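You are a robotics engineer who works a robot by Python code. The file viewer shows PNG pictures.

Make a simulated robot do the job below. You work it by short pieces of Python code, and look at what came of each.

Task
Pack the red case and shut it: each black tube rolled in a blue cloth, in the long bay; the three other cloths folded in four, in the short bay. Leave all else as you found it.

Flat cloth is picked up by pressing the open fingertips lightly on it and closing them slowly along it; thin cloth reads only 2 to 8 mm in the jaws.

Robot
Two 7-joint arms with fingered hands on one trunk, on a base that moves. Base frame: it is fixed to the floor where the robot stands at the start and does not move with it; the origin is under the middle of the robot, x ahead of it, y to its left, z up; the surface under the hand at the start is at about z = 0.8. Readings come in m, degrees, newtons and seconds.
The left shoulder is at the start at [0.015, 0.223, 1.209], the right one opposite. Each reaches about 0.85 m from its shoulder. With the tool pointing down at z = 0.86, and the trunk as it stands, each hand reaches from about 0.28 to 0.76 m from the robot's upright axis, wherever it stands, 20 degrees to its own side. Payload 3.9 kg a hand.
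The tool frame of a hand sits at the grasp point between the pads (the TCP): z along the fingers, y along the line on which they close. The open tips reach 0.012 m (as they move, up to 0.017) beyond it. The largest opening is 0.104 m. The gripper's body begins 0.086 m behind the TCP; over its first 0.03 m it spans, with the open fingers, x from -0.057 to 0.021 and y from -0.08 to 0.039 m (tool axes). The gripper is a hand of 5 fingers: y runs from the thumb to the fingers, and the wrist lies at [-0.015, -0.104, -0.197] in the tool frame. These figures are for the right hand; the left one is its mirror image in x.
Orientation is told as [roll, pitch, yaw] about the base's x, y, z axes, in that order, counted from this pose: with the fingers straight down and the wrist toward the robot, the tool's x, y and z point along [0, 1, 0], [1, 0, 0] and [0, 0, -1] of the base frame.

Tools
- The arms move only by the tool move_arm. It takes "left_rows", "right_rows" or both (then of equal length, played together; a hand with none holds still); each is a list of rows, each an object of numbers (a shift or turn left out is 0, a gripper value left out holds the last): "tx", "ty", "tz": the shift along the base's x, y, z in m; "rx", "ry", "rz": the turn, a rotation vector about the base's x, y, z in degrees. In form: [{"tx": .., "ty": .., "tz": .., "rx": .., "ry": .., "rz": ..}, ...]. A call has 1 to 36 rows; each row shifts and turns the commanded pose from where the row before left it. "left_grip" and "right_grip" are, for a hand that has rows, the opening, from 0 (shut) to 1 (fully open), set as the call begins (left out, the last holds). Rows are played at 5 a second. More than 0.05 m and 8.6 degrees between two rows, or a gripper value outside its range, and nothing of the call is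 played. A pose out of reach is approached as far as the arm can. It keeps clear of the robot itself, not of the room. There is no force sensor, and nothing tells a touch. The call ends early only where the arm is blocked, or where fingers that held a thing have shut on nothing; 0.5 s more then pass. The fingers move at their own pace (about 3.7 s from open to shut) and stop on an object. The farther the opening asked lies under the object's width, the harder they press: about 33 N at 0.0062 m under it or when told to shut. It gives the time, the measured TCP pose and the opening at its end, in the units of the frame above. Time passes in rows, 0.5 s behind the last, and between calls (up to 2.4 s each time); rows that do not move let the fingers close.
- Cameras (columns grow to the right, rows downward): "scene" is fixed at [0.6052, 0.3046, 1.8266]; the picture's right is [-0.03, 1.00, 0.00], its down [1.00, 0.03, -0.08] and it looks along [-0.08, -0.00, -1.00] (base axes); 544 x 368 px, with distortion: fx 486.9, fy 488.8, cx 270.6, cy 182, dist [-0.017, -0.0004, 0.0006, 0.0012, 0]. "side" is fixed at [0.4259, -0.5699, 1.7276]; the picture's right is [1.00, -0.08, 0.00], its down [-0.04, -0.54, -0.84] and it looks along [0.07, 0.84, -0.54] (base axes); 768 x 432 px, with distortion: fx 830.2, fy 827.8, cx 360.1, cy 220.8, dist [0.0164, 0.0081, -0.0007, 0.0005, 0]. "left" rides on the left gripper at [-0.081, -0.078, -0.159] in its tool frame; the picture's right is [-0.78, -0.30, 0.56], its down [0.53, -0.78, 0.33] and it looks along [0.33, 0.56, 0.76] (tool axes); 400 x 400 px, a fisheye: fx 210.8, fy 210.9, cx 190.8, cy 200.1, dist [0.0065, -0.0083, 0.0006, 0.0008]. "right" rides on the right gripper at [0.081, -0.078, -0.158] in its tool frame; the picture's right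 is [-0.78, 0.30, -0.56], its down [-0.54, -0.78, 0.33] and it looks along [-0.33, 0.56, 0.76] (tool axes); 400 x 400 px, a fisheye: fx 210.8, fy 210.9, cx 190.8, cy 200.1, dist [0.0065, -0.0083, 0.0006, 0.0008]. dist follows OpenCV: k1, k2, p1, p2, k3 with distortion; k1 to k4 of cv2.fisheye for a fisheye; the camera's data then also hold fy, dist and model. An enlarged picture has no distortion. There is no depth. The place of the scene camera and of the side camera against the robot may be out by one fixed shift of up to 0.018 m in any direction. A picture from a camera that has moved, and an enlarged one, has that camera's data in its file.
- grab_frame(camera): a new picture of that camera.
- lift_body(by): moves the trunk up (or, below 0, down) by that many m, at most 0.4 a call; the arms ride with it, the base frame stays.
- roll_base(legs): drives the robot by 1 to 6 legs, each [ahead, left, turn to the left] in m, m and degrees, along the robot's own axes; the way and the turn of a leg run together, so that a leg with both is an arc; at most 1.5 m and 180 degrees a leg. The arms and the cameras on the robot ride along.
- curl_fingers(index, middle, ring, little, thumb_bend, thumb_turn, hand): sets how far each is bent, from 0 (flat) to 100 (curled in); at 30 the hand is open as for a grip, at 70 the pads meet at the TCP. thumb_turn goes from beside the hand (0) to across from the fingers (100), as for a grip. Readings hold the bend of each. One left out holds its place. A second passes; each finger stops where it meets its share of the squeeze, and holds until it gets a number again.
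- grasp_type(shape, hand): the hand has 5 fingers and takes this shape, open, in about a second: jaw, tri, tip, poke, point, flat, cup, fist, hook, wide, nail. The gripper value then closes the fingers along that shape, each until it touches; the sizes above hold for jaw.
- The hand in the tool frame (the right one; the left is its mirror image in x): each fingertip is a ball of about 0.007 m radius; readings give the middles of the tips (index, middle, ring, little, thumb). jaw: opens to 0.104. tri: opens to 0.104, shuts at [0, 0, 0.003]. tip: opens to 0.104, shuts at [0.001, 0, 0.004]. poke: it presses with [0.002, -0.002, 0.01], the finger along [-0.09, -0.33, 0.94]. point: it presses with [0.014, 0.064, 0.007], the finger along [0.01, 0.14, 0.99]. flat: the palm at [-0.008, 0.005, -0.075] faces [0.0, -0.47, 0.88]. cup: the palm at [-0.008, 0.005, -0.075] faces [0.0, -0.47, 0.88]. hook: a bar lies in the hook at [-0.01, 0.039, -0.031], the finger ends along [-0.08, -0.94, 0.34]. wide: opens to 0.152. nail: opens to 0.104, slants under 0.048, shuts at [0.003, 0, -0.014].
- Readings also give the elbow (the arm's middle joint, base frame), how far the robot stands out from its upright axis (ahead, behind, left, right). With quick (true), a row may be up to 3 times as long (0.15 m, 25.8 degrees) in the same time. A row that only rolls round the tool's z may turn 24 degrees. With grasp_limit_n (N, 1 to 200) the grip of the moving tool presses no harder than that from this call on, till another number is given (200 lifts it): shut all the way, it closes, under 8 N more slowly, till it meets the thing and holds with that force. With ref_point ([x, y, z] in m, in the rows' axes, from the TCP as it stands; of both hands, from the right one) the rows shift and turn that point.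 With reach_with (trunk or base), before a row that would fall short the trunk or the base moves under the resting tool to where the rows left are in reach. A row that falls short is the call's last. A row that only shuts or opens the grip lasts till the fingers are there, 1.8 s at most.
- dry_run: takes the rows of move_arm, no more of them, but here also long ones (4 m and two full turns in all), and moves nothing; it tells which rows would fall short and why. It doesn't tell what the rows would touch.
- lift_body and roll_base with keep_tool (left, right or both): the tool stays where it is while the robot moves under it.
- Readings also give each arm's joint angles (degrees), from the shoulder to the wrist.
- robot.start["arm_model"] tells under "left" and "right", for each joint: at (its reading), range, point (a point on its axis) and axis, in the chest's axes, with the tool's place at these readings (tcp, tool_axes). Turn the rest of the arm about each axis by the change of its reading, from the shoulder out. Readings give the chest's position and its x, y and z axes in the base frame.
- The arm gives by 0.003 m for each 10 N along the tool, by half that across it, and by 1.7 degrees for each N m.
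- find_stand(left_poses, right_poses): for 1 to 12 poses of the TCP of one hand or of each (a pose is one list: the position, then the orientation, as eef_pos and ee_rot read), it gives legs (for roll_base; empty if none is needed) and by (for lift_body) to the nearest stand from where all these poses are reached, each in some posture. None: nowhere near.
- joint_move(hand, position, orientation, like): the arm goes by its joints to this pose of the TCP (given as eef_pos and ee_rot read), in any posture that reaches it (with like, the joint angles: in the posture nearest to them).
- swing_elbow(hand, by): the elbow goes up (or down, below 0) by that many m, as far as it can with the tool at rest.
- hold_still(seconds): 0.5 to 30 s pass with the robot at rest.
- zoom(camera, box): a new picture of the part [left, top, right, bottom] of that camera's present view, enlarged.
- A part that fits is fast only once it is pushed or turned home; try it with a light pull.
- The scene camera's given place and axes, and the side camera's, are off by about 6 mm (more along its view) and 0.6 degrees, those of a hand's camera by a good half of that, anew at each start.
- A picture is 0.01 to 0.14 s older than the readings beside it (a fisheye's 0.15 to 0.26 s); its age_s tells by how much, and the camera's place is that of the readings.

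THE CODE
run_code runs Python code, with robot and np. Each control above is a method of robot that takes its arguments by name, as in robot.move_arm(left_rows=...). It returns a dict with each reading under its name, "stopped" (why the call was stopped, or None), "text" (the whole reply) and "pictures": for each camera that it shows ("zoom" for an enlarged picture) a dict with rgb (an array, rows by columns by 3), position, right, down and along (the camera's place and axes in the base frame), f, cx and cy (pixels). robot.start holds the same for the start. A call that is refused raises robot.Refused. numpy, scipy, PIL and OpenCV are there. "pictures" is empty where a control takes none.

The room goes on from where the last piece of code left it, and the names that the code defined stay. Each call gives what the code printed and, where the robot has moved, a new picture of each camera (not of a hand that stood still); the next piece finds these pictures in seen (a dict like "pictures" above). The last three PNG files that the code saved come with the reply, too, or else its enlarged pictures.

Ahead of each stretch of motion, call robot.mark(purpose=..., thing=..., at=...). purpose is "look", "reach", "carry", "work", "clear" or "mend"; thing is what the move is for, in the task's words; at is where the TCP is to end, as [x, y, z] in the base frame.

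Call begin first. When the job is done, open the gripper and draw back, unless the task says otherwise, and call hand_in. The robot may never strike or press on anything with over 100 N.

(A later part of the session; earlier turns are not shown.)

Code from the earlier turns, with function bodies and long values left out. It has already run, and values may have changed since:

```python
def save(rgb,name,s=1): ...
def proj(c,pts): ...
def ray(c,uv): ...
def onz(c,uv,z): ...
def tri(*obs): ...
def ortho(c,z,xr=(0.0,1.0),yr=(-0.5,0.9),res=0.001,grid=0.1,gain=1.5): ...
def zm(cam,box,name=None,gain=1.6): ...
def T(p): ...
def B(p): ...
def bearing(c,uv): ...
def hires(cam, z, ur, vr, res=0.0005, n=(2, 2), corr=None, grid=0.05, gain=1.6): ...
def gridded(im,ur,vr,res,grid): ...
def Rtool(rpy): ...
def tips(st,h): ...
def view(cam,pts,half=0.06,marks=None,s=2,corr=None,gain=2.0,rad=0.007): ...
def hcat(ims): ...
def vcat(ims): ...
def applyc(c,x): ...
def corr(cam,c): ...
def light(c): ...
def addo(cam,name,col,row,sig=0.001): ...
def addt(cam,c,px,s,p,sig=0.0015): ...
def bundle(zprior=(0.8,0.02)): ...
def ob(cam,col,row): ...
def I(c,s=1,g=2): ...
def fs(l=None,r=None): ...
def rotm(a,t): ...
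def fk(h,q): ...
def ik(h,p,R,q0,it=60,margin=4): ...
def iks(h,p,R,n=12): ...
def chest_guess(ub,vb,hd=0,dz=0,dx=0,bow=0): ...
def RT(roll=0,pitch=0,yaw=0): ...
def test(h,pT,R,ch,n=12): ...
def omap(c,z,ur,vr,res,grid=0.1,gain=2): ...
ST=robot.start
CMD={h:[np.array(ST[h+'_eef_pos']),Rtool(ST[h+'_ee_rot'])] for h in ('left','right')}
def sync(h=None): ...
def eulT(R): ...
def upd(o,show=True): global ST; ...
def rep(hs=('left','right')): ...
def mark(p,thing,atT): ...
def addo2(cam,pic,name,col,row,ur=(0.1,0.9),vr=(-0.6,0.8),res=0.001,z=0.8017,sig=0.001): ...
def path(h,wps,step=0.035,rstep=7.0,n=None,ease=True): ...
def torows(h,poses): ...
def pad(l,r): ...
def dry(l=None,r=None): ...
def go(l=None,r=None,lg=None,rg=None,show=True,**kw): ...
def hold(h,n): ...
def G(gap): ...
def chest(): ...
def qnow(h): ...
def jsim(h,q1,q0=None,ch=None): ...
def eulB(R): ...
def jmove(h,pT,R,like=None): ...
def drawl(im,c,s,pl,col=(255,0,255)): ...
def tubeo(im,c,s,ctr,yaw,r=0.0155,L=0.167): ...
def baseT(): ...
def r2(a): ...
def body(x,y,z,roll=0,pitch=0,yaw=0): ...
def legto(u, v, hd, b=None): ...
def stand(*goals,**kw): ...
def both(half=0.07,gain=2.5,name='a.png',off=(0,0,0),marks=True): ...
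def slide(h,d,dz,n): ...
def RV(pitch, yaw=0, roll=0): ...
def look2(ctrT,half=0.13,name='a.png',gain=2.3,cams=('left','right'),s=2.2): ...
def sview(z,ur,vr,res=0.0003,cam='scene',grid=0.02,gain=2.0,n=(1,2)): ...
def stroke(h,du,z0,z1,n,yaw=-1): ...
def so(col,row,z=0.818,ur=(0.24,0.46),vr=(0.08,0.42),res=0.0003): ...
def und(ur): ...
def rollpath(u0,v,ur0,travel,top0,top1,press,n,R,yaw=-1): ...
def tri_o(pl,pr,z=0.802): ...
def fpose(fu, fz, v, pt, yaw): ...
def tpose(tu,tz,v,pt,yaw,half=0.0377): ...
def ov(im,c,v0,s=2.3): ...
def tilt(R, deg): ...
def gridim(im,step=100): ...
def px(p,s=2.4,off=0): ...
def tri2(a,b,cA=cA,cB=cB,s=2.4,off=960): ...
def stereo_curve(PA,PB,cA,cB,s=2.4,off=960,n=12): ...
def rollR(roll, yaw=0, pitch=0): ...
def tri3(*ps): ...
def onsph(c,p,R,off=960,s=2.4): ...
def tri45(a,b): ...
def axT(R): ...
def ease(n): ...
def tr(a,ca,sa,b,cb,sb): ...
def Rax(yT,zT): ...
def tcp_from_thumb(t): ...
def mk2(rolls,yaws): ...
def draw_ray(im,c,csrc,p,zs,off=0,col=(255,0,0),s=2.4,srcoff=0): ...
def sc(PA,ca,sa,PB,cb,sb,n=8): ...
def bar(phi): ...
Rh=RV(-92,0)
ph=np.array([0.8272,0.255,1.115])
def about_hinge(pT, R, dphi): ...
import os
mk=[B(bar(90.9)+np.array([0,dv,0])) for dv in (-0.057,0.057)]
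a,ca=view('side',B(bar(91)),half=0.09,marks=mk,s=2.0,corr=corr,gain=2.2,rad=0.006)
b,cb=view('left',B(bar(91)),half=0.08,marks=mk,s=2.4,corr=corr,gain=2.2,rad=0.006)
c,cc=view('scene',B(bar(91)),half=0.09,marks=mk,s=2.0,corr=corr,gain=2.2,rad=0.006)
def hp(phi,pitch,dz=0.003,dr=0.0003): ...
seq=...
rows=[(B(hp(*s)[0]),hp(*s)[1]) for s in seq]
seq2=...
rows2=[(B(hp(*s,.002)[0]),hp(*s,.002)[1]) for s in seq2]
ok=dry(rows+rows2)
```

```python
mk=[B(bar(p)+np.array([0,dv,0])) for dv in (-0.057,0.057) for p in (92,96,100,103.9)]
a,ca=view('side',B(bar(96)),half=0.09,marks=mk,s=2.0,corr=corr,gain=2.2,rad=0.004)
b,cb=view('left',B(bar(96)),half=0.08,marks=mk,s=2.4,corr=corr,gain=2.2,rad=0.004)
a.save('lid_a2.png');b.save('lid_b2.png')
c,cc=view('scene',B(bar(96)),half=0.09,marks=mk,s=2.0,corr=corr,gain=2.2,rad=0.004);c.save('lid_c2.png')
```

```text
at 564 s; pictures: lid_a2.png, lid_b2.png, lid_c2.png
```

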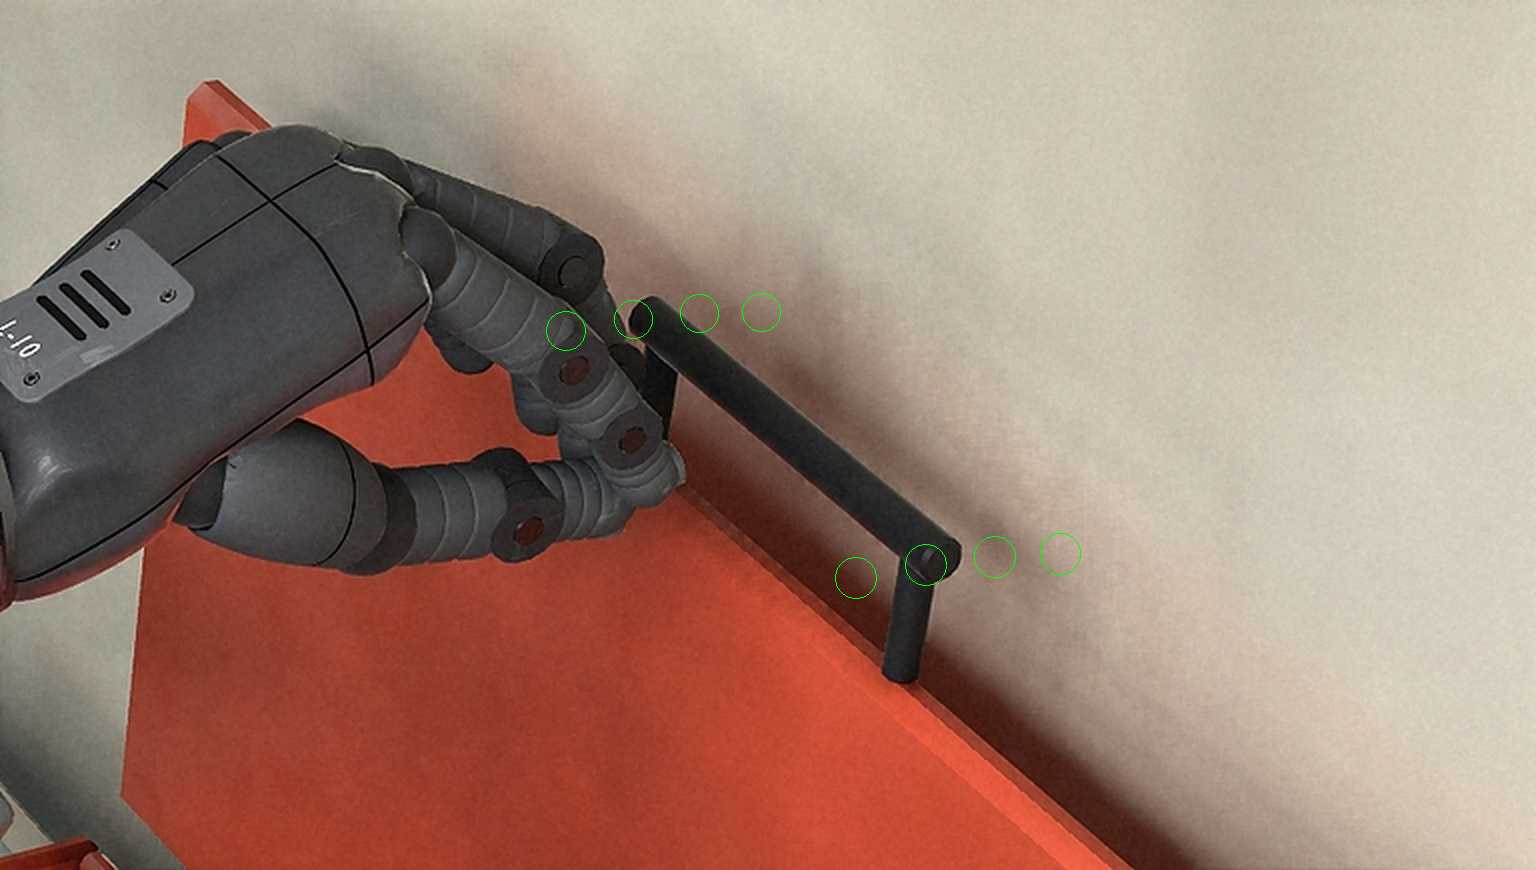

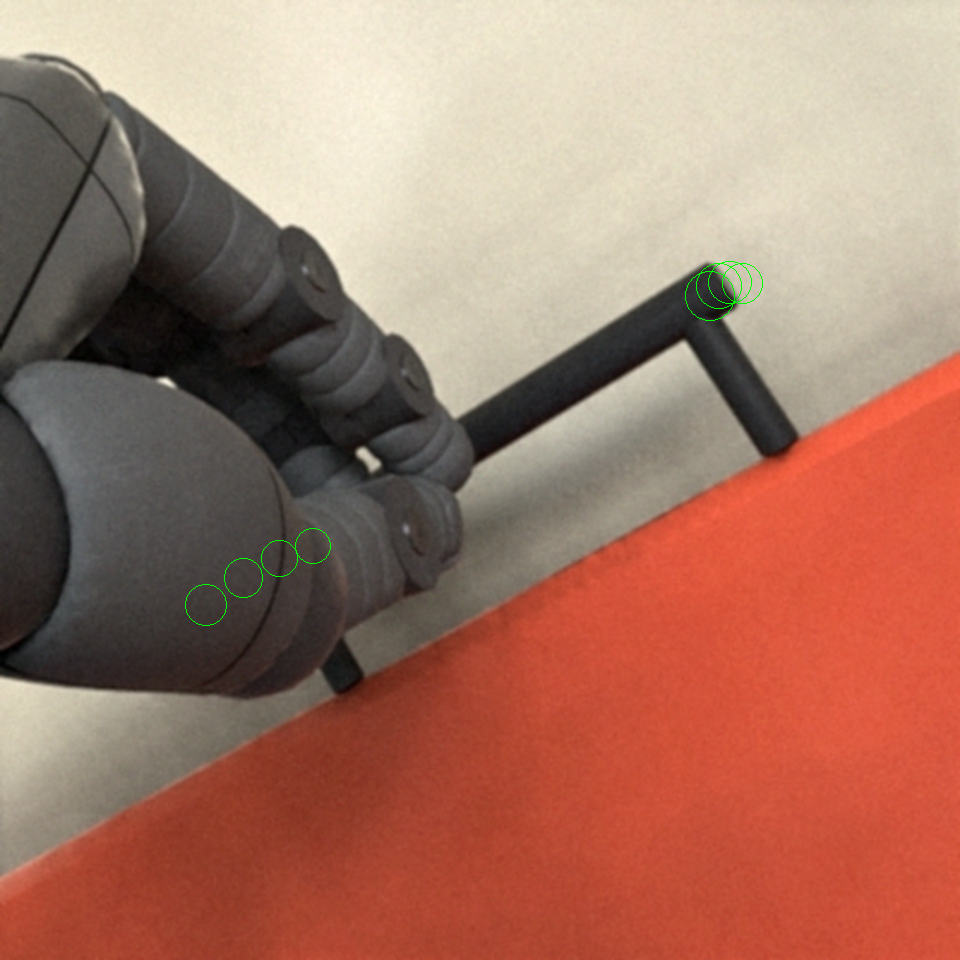

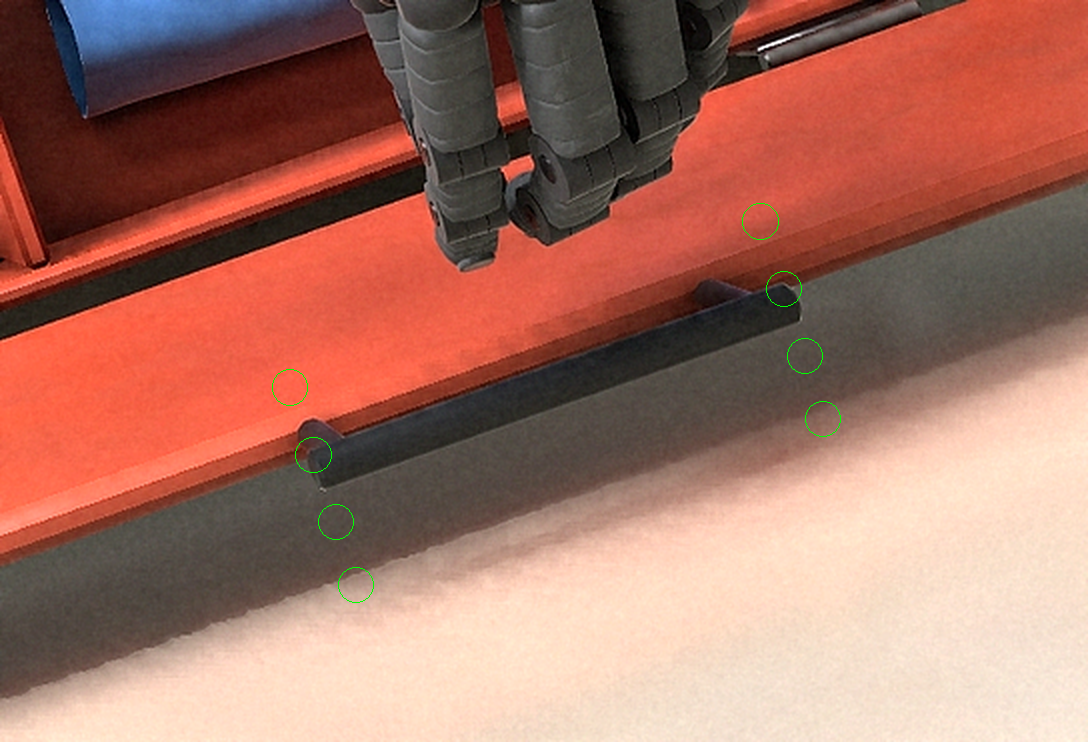

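```python
sync()
Rg=RV(-40,0);axg=axT(Rg);b0=bar(96.9)+np.array([0,-0.001,0.0003])
pre=b0-0.022*axg[2];pg=b0+0.005*axg[2]
rows=path('left',[(np.array([0.772,0.255,1.137]),RV(-47,0)),(pre,Rg)],n=5)
print(pre,pg)
ok=dry(rows+[(B(pg),Rg)])
if ok:
    mark('mend','handle of the lid',pg)
    o=go(rows,lg=G(0.021),grasp_limit_n=25)
    tp=np.array([T(t) for t in tips(ST,'left')]);print(np.round(tp,4))
    mk=[B(bar(96.9)+np.array([0,dv,0])) for dv in (-0.057,0.057)]
    a,ca=view('side',B(bar(96.9)),half=0.08,marks=mk,s=1.6,corr=corr,gain=2.2,rad=0.004)
    b,cb=view('left',B(bar(96.9)),half=0.08,marks=mk,s=2.4,corr=corr,gain=2.2,rad=0.004)
    a.save('lid_a3.png');b.save('lid_b3.png')
```

```text
[0.7899 0.255  1.1358] [0.8072 0.255  1.1151]
DRY 6 rows: every row is in reach
   left errT [-0.0001  0.      0.    ] ang 0.3
t 565.5 stopped None | baseT [-0.0064  0.0298] -21.2 chest z 1.2123
  left T [0.7897 0.255  1.1358] [  0.3 -40.   -0.3] gap 0.0204 q [87.6, 65.4, -83.6, 83.8, 21.6, -42.1, 70.0] elbowT [0.34 0.45 1.2 ]
[[0.8054 0.2489 1.1434]
 [0.8052 0.2662 1.1441]
 [0.8039 0.2822 1.148 ]
 [0.796  0.2979 1.1577]
 [0.7781 0.2559 1.122 ]]
at 565 s; pictures: scene, left, side, lid_a3.png, lid_b3.png
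```

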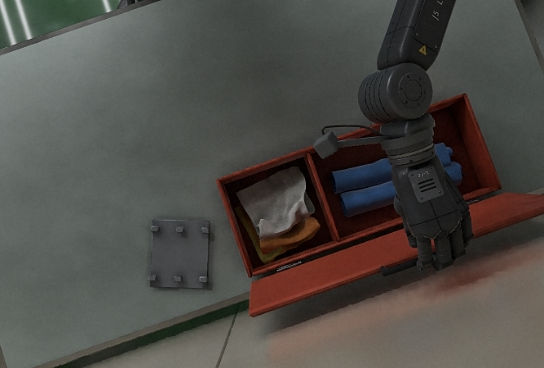

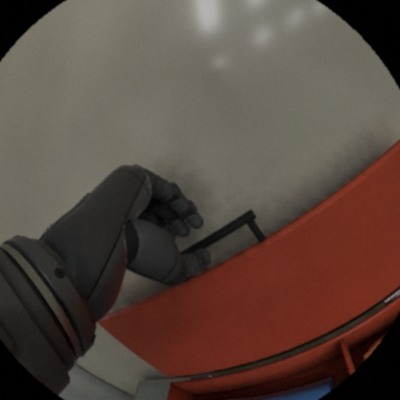

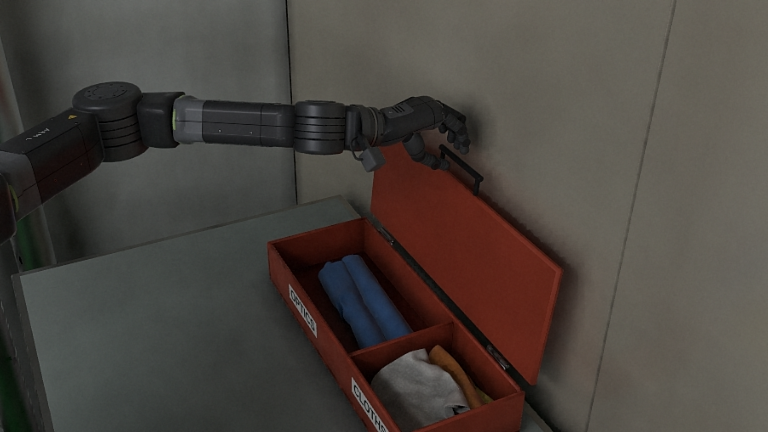

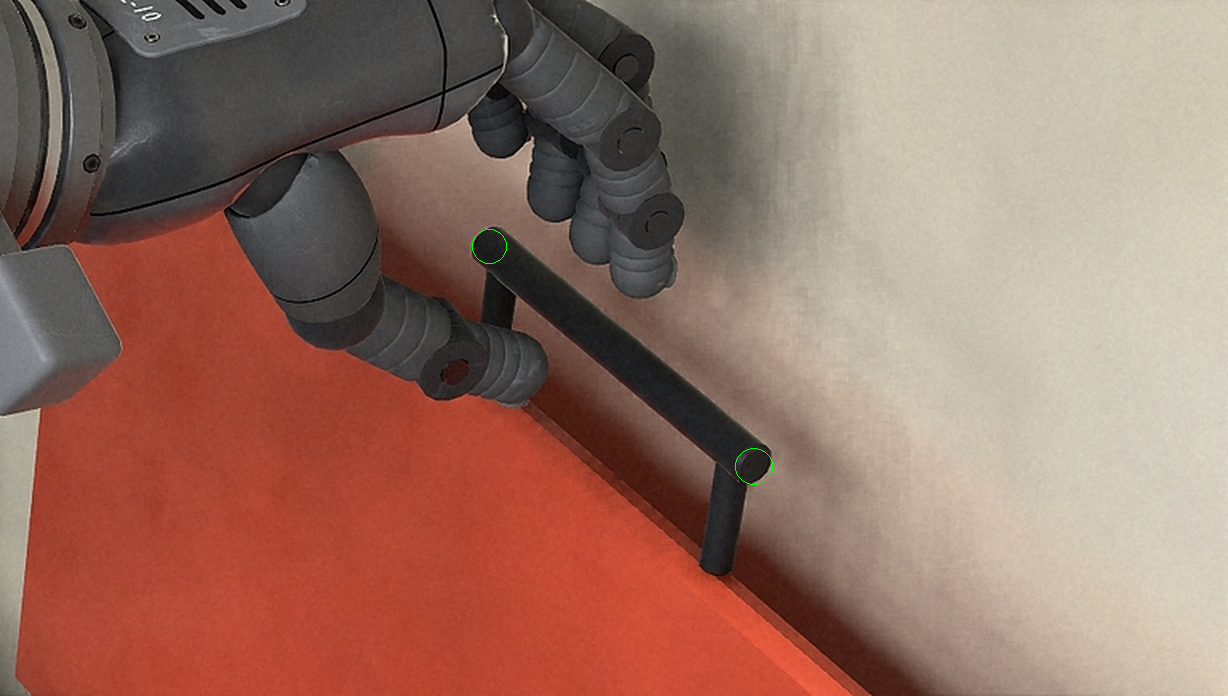

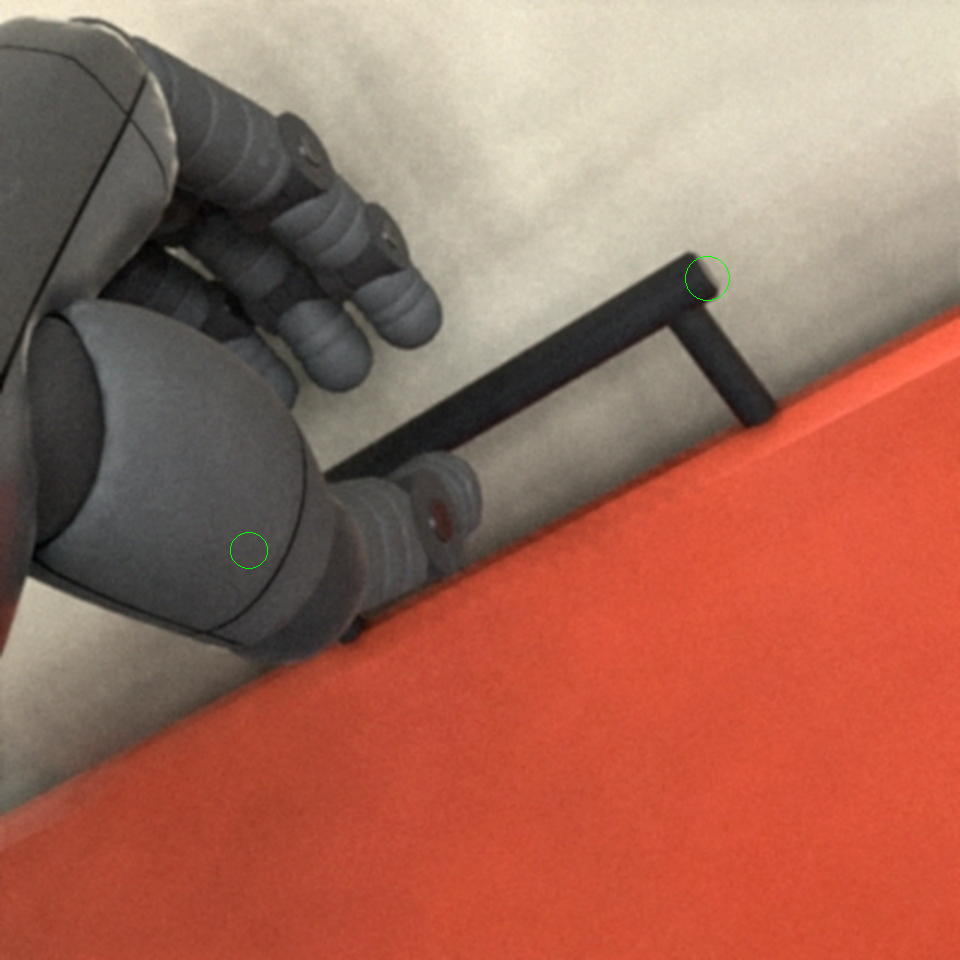

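```python
pg=b0+0.0045*axg[2]+0.0005*axg[1]
mark('mend','handle of the lid',pg)
o=go(path('left',[(pg,Rg)],n=3,ease=False),show=False)
o=go(hold('left',1),lg=0)
tp=np.array([T(t) for t in tips(ST,'left')]);print(np.round(tp,4))
a,ca=view('side',B(bar(96.9)),half=0.08,marks=mk,s=1.6,corr=corr,gain=2.2,rad=0.004)
b,cb=view('left',B(bar(96.9)),half=0.08,marks=mk,s=2.4,corr=corr,gain=2.2,rad=0.004)
a.save('lid_a4.png');b.save('lid_b4.png')
```

```text
left errT [-0.0004 -0.0006 -0.0013] ang 0.9
t 569.0 stopped None | baseT [-0.0064  0.0297] -21.2 chest z 1.2123
  left T [0.8069 0.2544 1.1145] [  1.1 -39.9  -1.1] gap 0.0 q [85.2, 63.0, -83.5, 78.9, 19.2, -38.8, 71.2] elbowT [0.34 0.43 1.2 ]
[[0.8116 0.2495 1.1144]
 [0.8115 0.2654 1.115 ]
 [0.8123 0.2824 1.1195]
 [0.8034 0.2971 1.1282]
 [0.8028 0.2538 1.1083]]
at 569 s; pictures: scene, left, side, lid_a4.png, lid_b4.png
```

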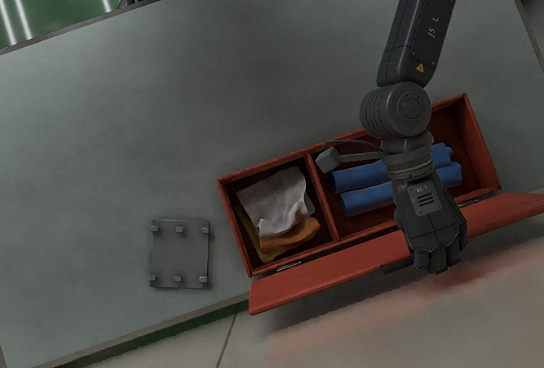

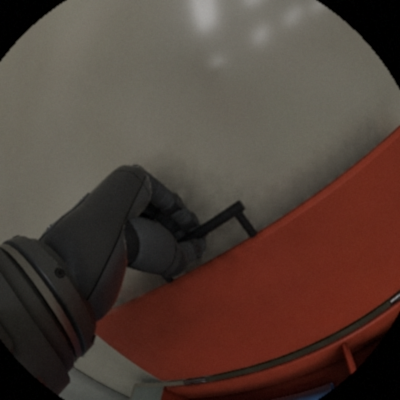

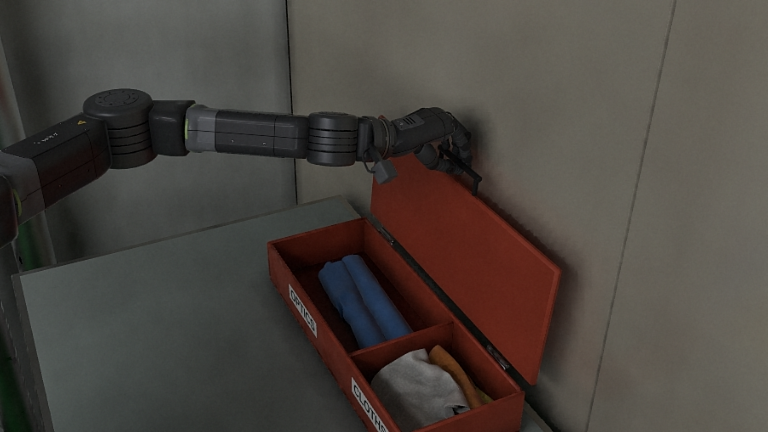

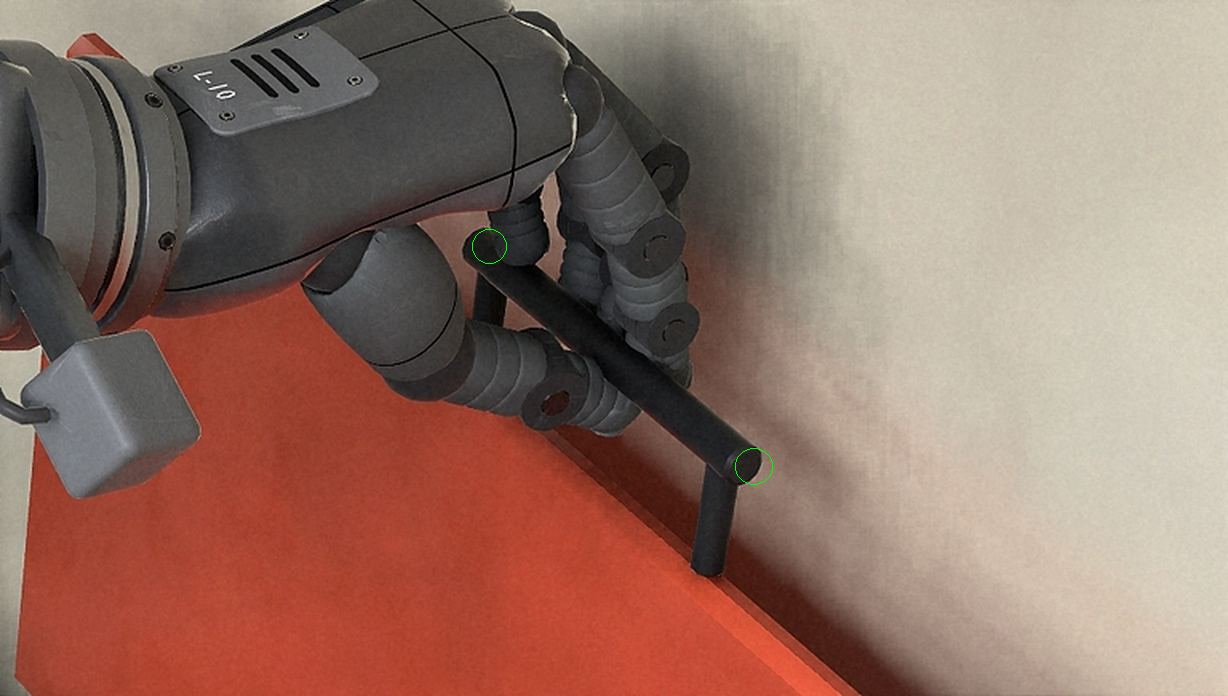

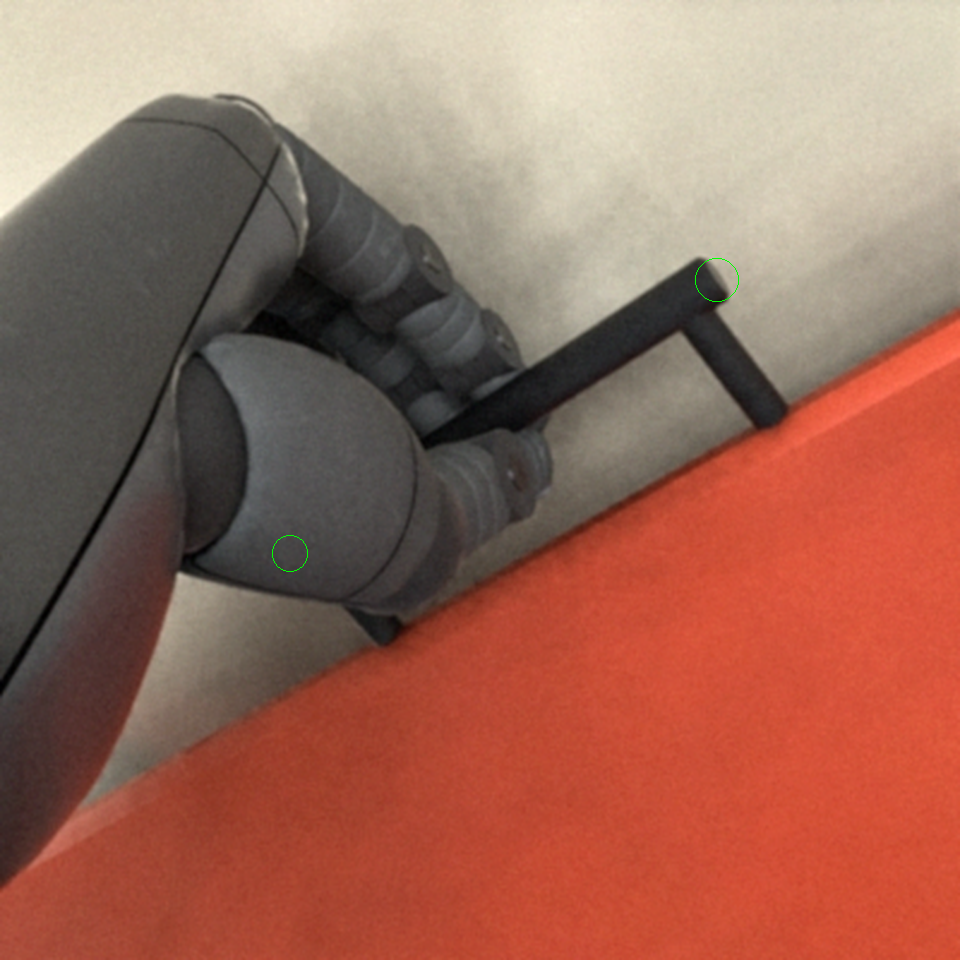

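```python
def hp(phi,pitch,dr=0.0003):
    R=RV(pitch,0);ax=axT(R);b=bar(phi)+dr*np.array([-np.cos(np.radians(phi)),0,np.sin(np.radians(phi))])
    p=b+0.0062*ax[2]+0.0015*ax[1];p[1]=0.255
    return p,R
print(hp(96.2,-40)[0],T(CMD['left'][0]))
seq=[(94.5,-39.5),(91.5,-38.5),(87.5,-37),(82.5,-36),(77,-35),(71,-35),(65,-36),(59,-37),(53,-39),(48,-41),(43.5,-43),(40,-44)]
seq2=[(36,-45.5),(31,-47.5),(25,-50),(19,-52.5),(13,-55),(8,-57),(4,-58.5),(1.5,-59.5)]
rows=[(B(hp(*s)[0]),hp(*s)[1]) for s in seq];rows2=[(B(hp(*s)[0]),hp(*s)[1]) for s in seq2]
ok=dry(rows+rows2)
if ok:
    mark('work','lid of the red case',hp(*seq[-1])[0])
    o=go(rows)
    print(np.round([T(t) for t in tips(ST,'left')],4),bar(40))
    mk=[B(bar(40)+np.array([0,dv,0])) for dv in (-0.057,0.057)]
    a,ca=view('side',B(bar(40)),half=0.08,marks=mk,s=1.6,corr=corr,gain=2.2,rad=0.004)
    b,cb=view('left',B(bar(40)),half=0.08,marks=mk,s=2.4,corr=corr,gain=2.2,rad=0.004)
    a.save('lid_a5.png');b.save('lid_b5.png')
```

```text
[0.8064 0.255  1.1154] [0.8073 0.255  1.1158]
DRY 20 rows: every row is in reach
   left errT [ 0.002   0.0016 -0.0015] ang 1.2
t 571.8 stopped None | baseT [-0.0063  0.0298] -21.2 chest z 1.2122
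  left T [0.6044 0.2566 1.0322] [  1.6 -44.1  -0.8] gap 0.0 q [70.7, 85.5, -92.0, 125.9, -13.5, -62.8, 103.4] elbowT [0.24 0.52 1.2 ]
[[0.6073 0.2486 1.0315]
 [0.6074 0.2676 1.0319]
 [0.6076 0.2848 1.038 ]
 [0.5988 0.2984 1.0456]
 [0.6013 0.2555 1.0254]] [0.5973 0.256  1.037 ]
at 572 s; pictures: scene, left, side, lid_a5.png, lid_b5.png
```

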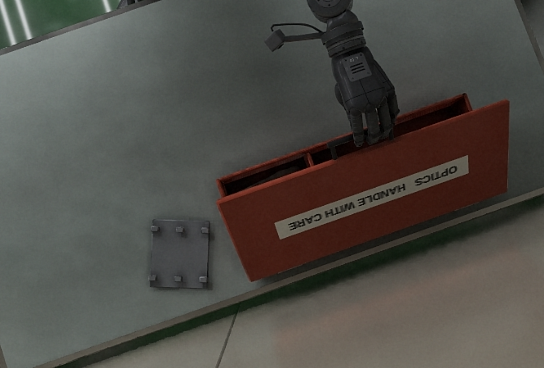

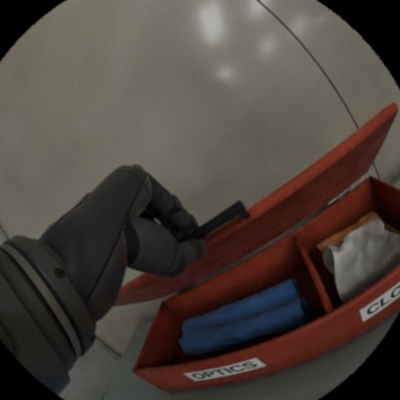

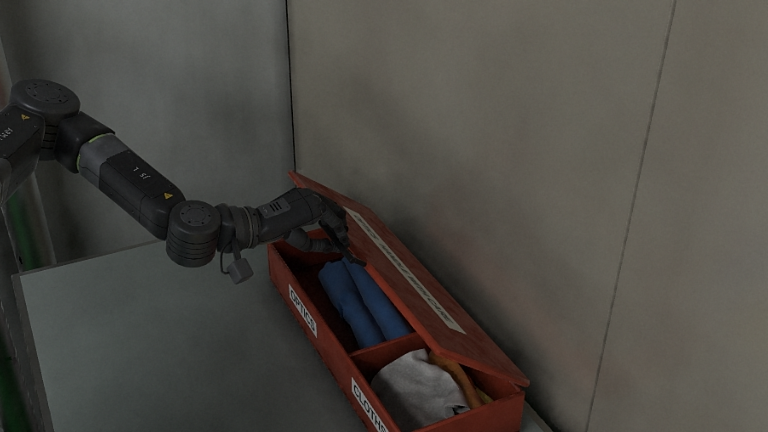

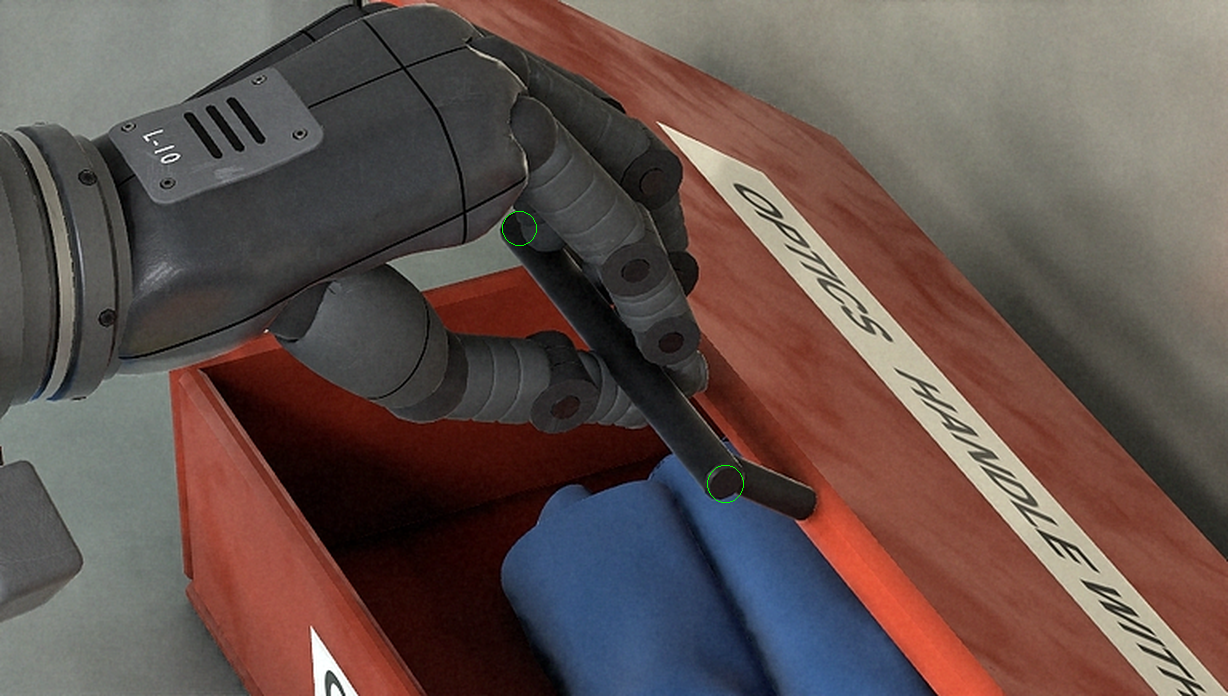

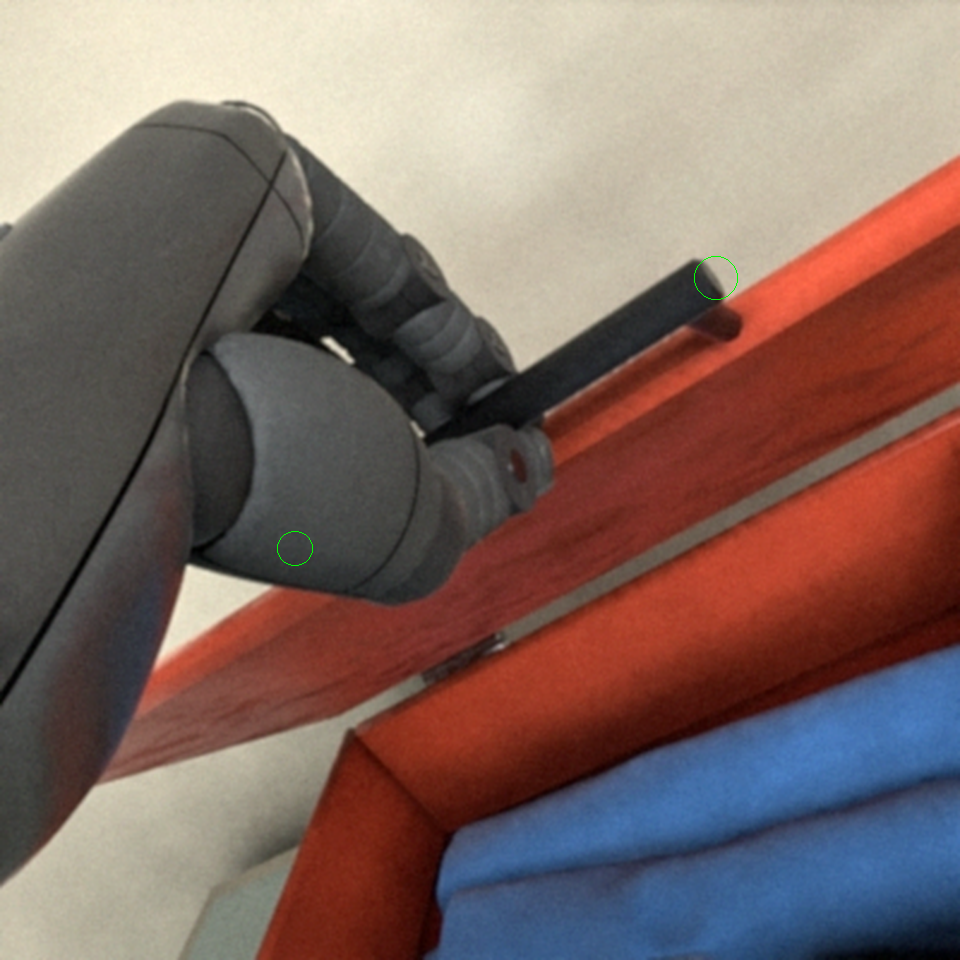

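```python
seq2=[(37,-45,-.001),(32,-47,-.002),(26,-49.5,-.0024),(20,-52,-.0026),(14.5,-54,-.0028),(10,-56,-.003),(6.5,-57.3,-.003),(4,-58.3,-.003),(2.5,-59,-.003),(1.5,-59.3,-.003)]
rows2=[(B(hp(*s)[0]),hp(*s)[1]) for s in seq2]
mark('work','lid of the red case',hp(*seq2[-1])[0])
o=go(rows2)
print(np.round([T(t) for t in tips(ST,'left')],4),bar(1.5))
mk=[B(bar(1.5)+np.array([0.003,dv,0])) for dv in (-0.057,0.057)]
a,ca=view('side',B([0.62,0.2,0.885]),half=0.16,marks=mk,s=2.0,corr=corr,gain=2.2,rad=0.004)
b,cb=view('left',B([0.57,0.17,0.885]),half=0.12,marks=mk,s=2.8,corr=corr,gain=2.2,rad=0.004)
a.save('lid_a6.png');b.save('lid_b6.png')
```

```text
left errT [0.0005 0.     0.0043] ang 1.2
t 574.4 stopped None | baseT [-0.0064  0.0298] -21.2 chest z 1.2123
  left T [0.5524 0.255  0.8955] [  2.  -59.8  -1.2] gap 0.0 q [49.6, 69.7, -106.9, 110.6, -53.3, -88.9, 132.3] elbowT [0.28 0.48 1.12]
[[0.5567 0.2501 0.8949]
 [0.5529 0.2661 0.895 ]
 [0.5529 0.2818 0.9   ]
 [0.5461 0.2972 0.908 ]
 [0.5511 0.2556 0.8893]] [0.5428 0.256  0.8931]
at 574 s; pictures: scene, left, side, lid_a6.png, lid_b6.png
```

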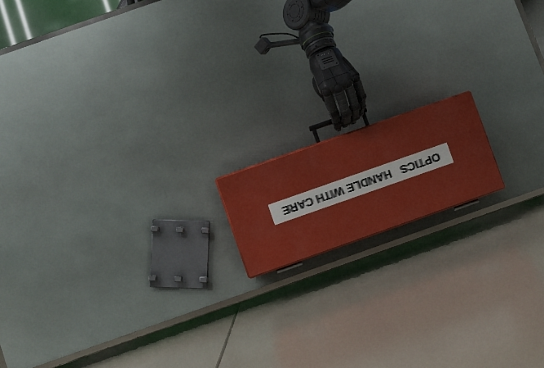

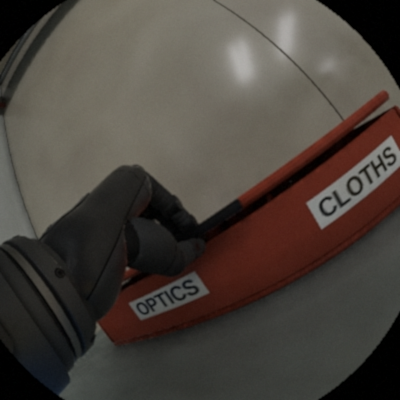

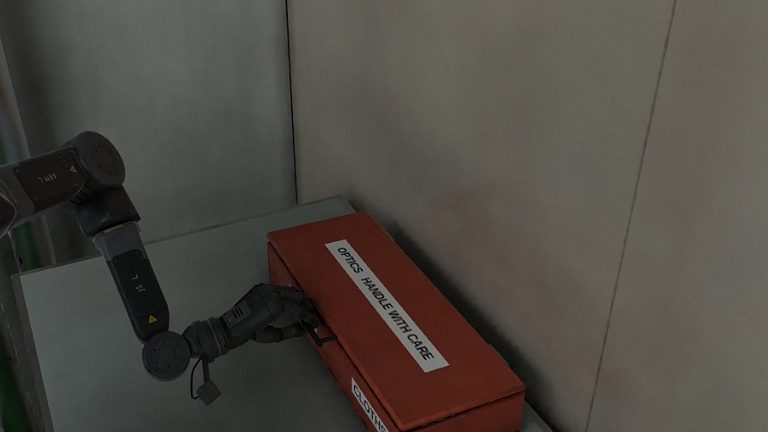

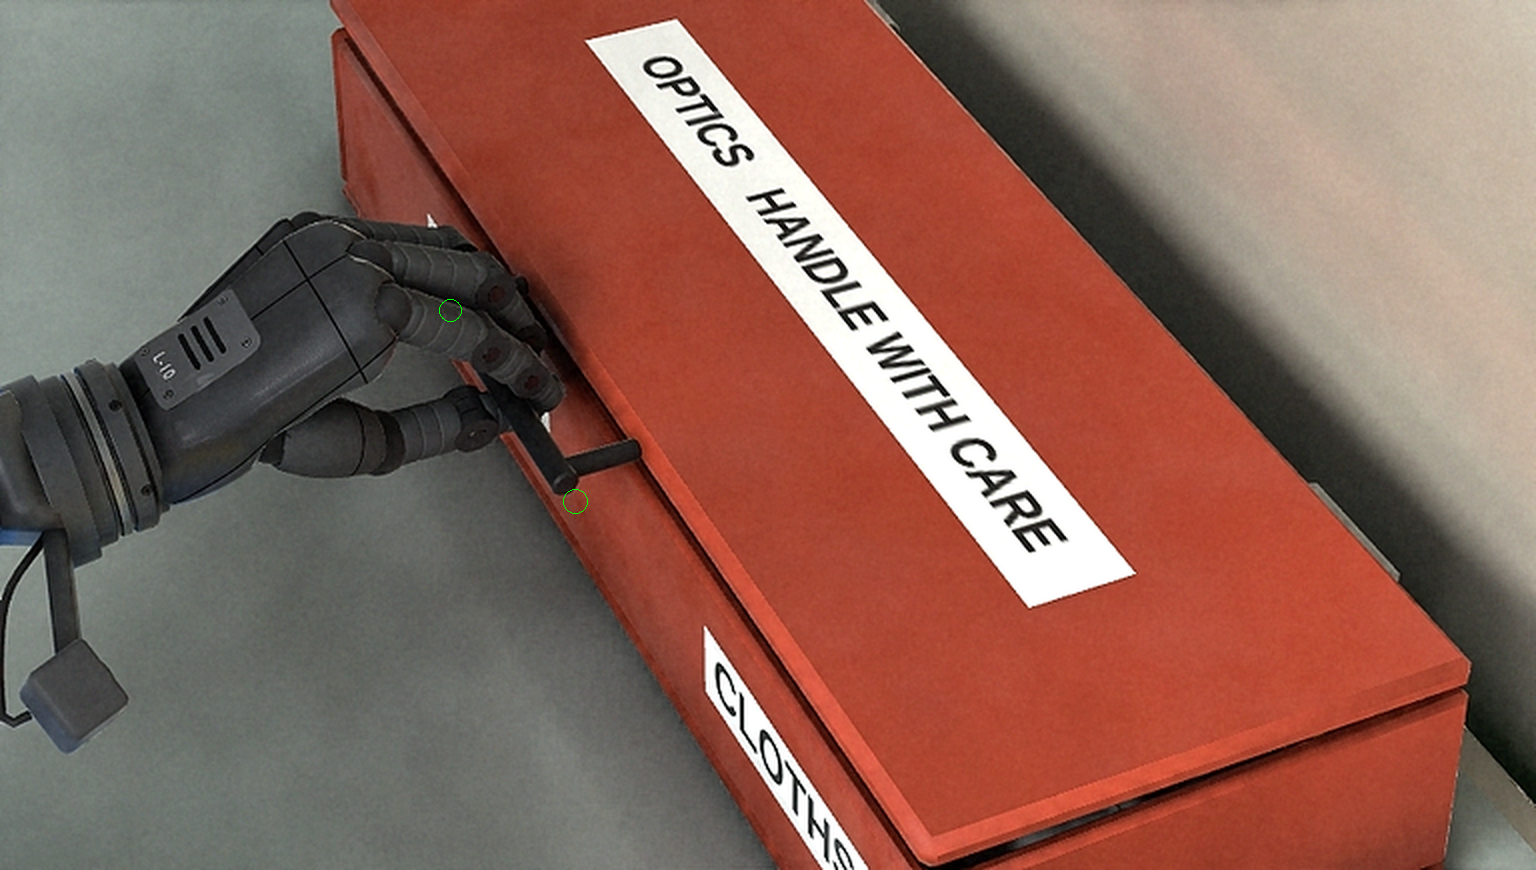

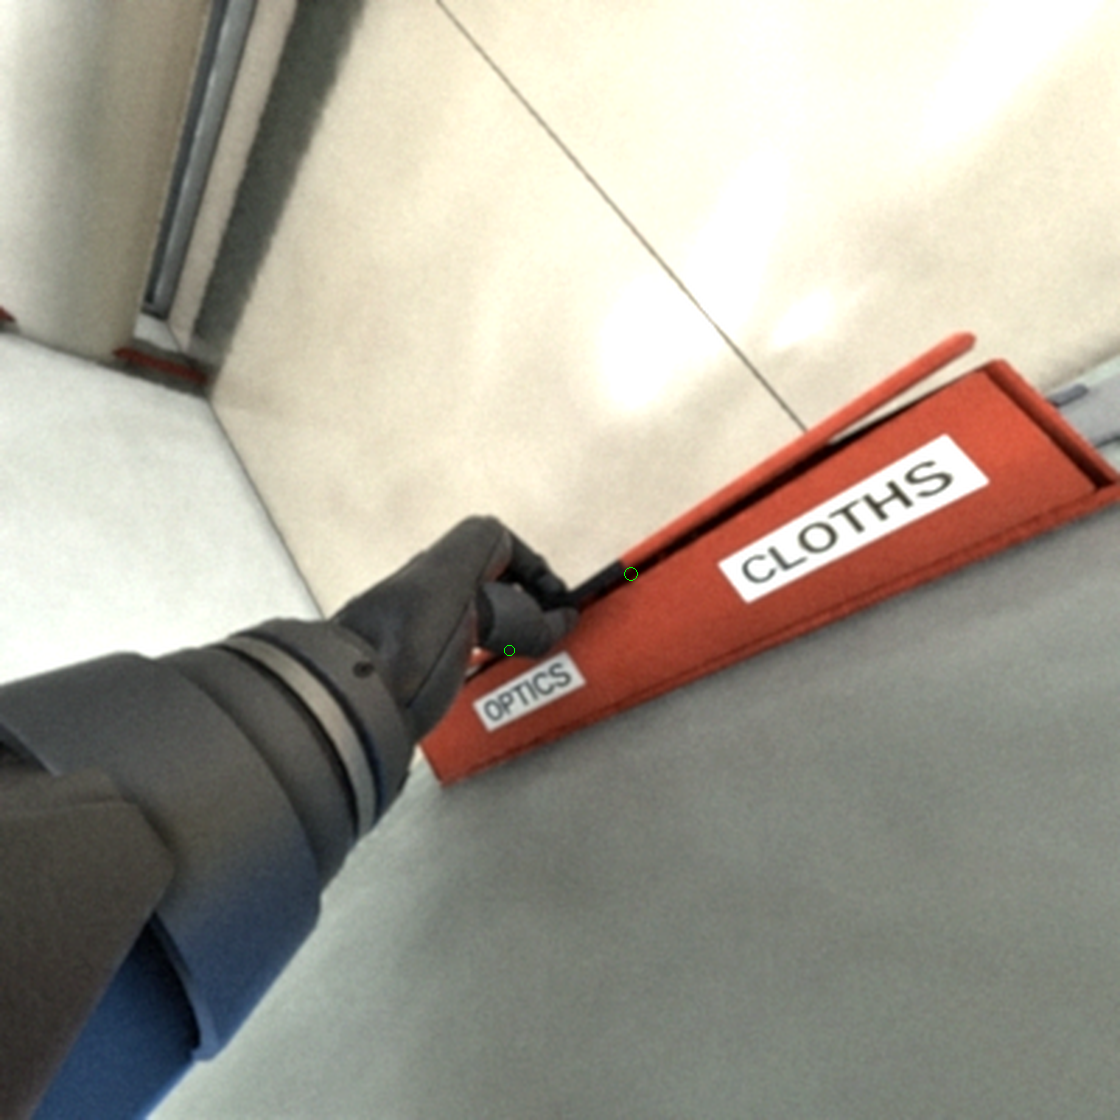

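```python
print(robot.start['arm_model']['left'].keys() if isinstance(robot.start['arm_model']['left'],dict) else '')
try: print([j['range'] for j in robot.start['arm_model']['left']['joints']])
except Exception as e: print(e)
mk=[B([0.573,v,z]) for v in (-0.003,0.1) for z in (0.885,0.895)]
b,cb=view('left',B([0.573,0.05,0.889]),half=0.035,marks=mk,s=2.4,corr=corr,gain=2.4,rad=0.001)
b2,_=view('left',B([0.573,0.16,0.889]),half=0.04,marks=mk,s=2.4,corr=corr,gain=3.0,rad=0.001)
hcat([b,b2]).save('gap_b.png')
a,ca=view('side',B([0.66,0.0,0.887]),half=0.07,s=2.0,corr=corr,gain=2.6)
a.save('gap_a.png')
a2,_=view('side',B([0.573,0.4,0.887]),half=0.06,s=2.0,corr=corr,gain=2.6);a2.save('gap_a2.png')
```

```text
dict_keys(['at', 'range', 'point', 'axis', 'slides', 'tcp', 'tool_axes'])
'joints'
at 574 s; pictures: gap_b.png, gap_a.png, gap_a2.png
```

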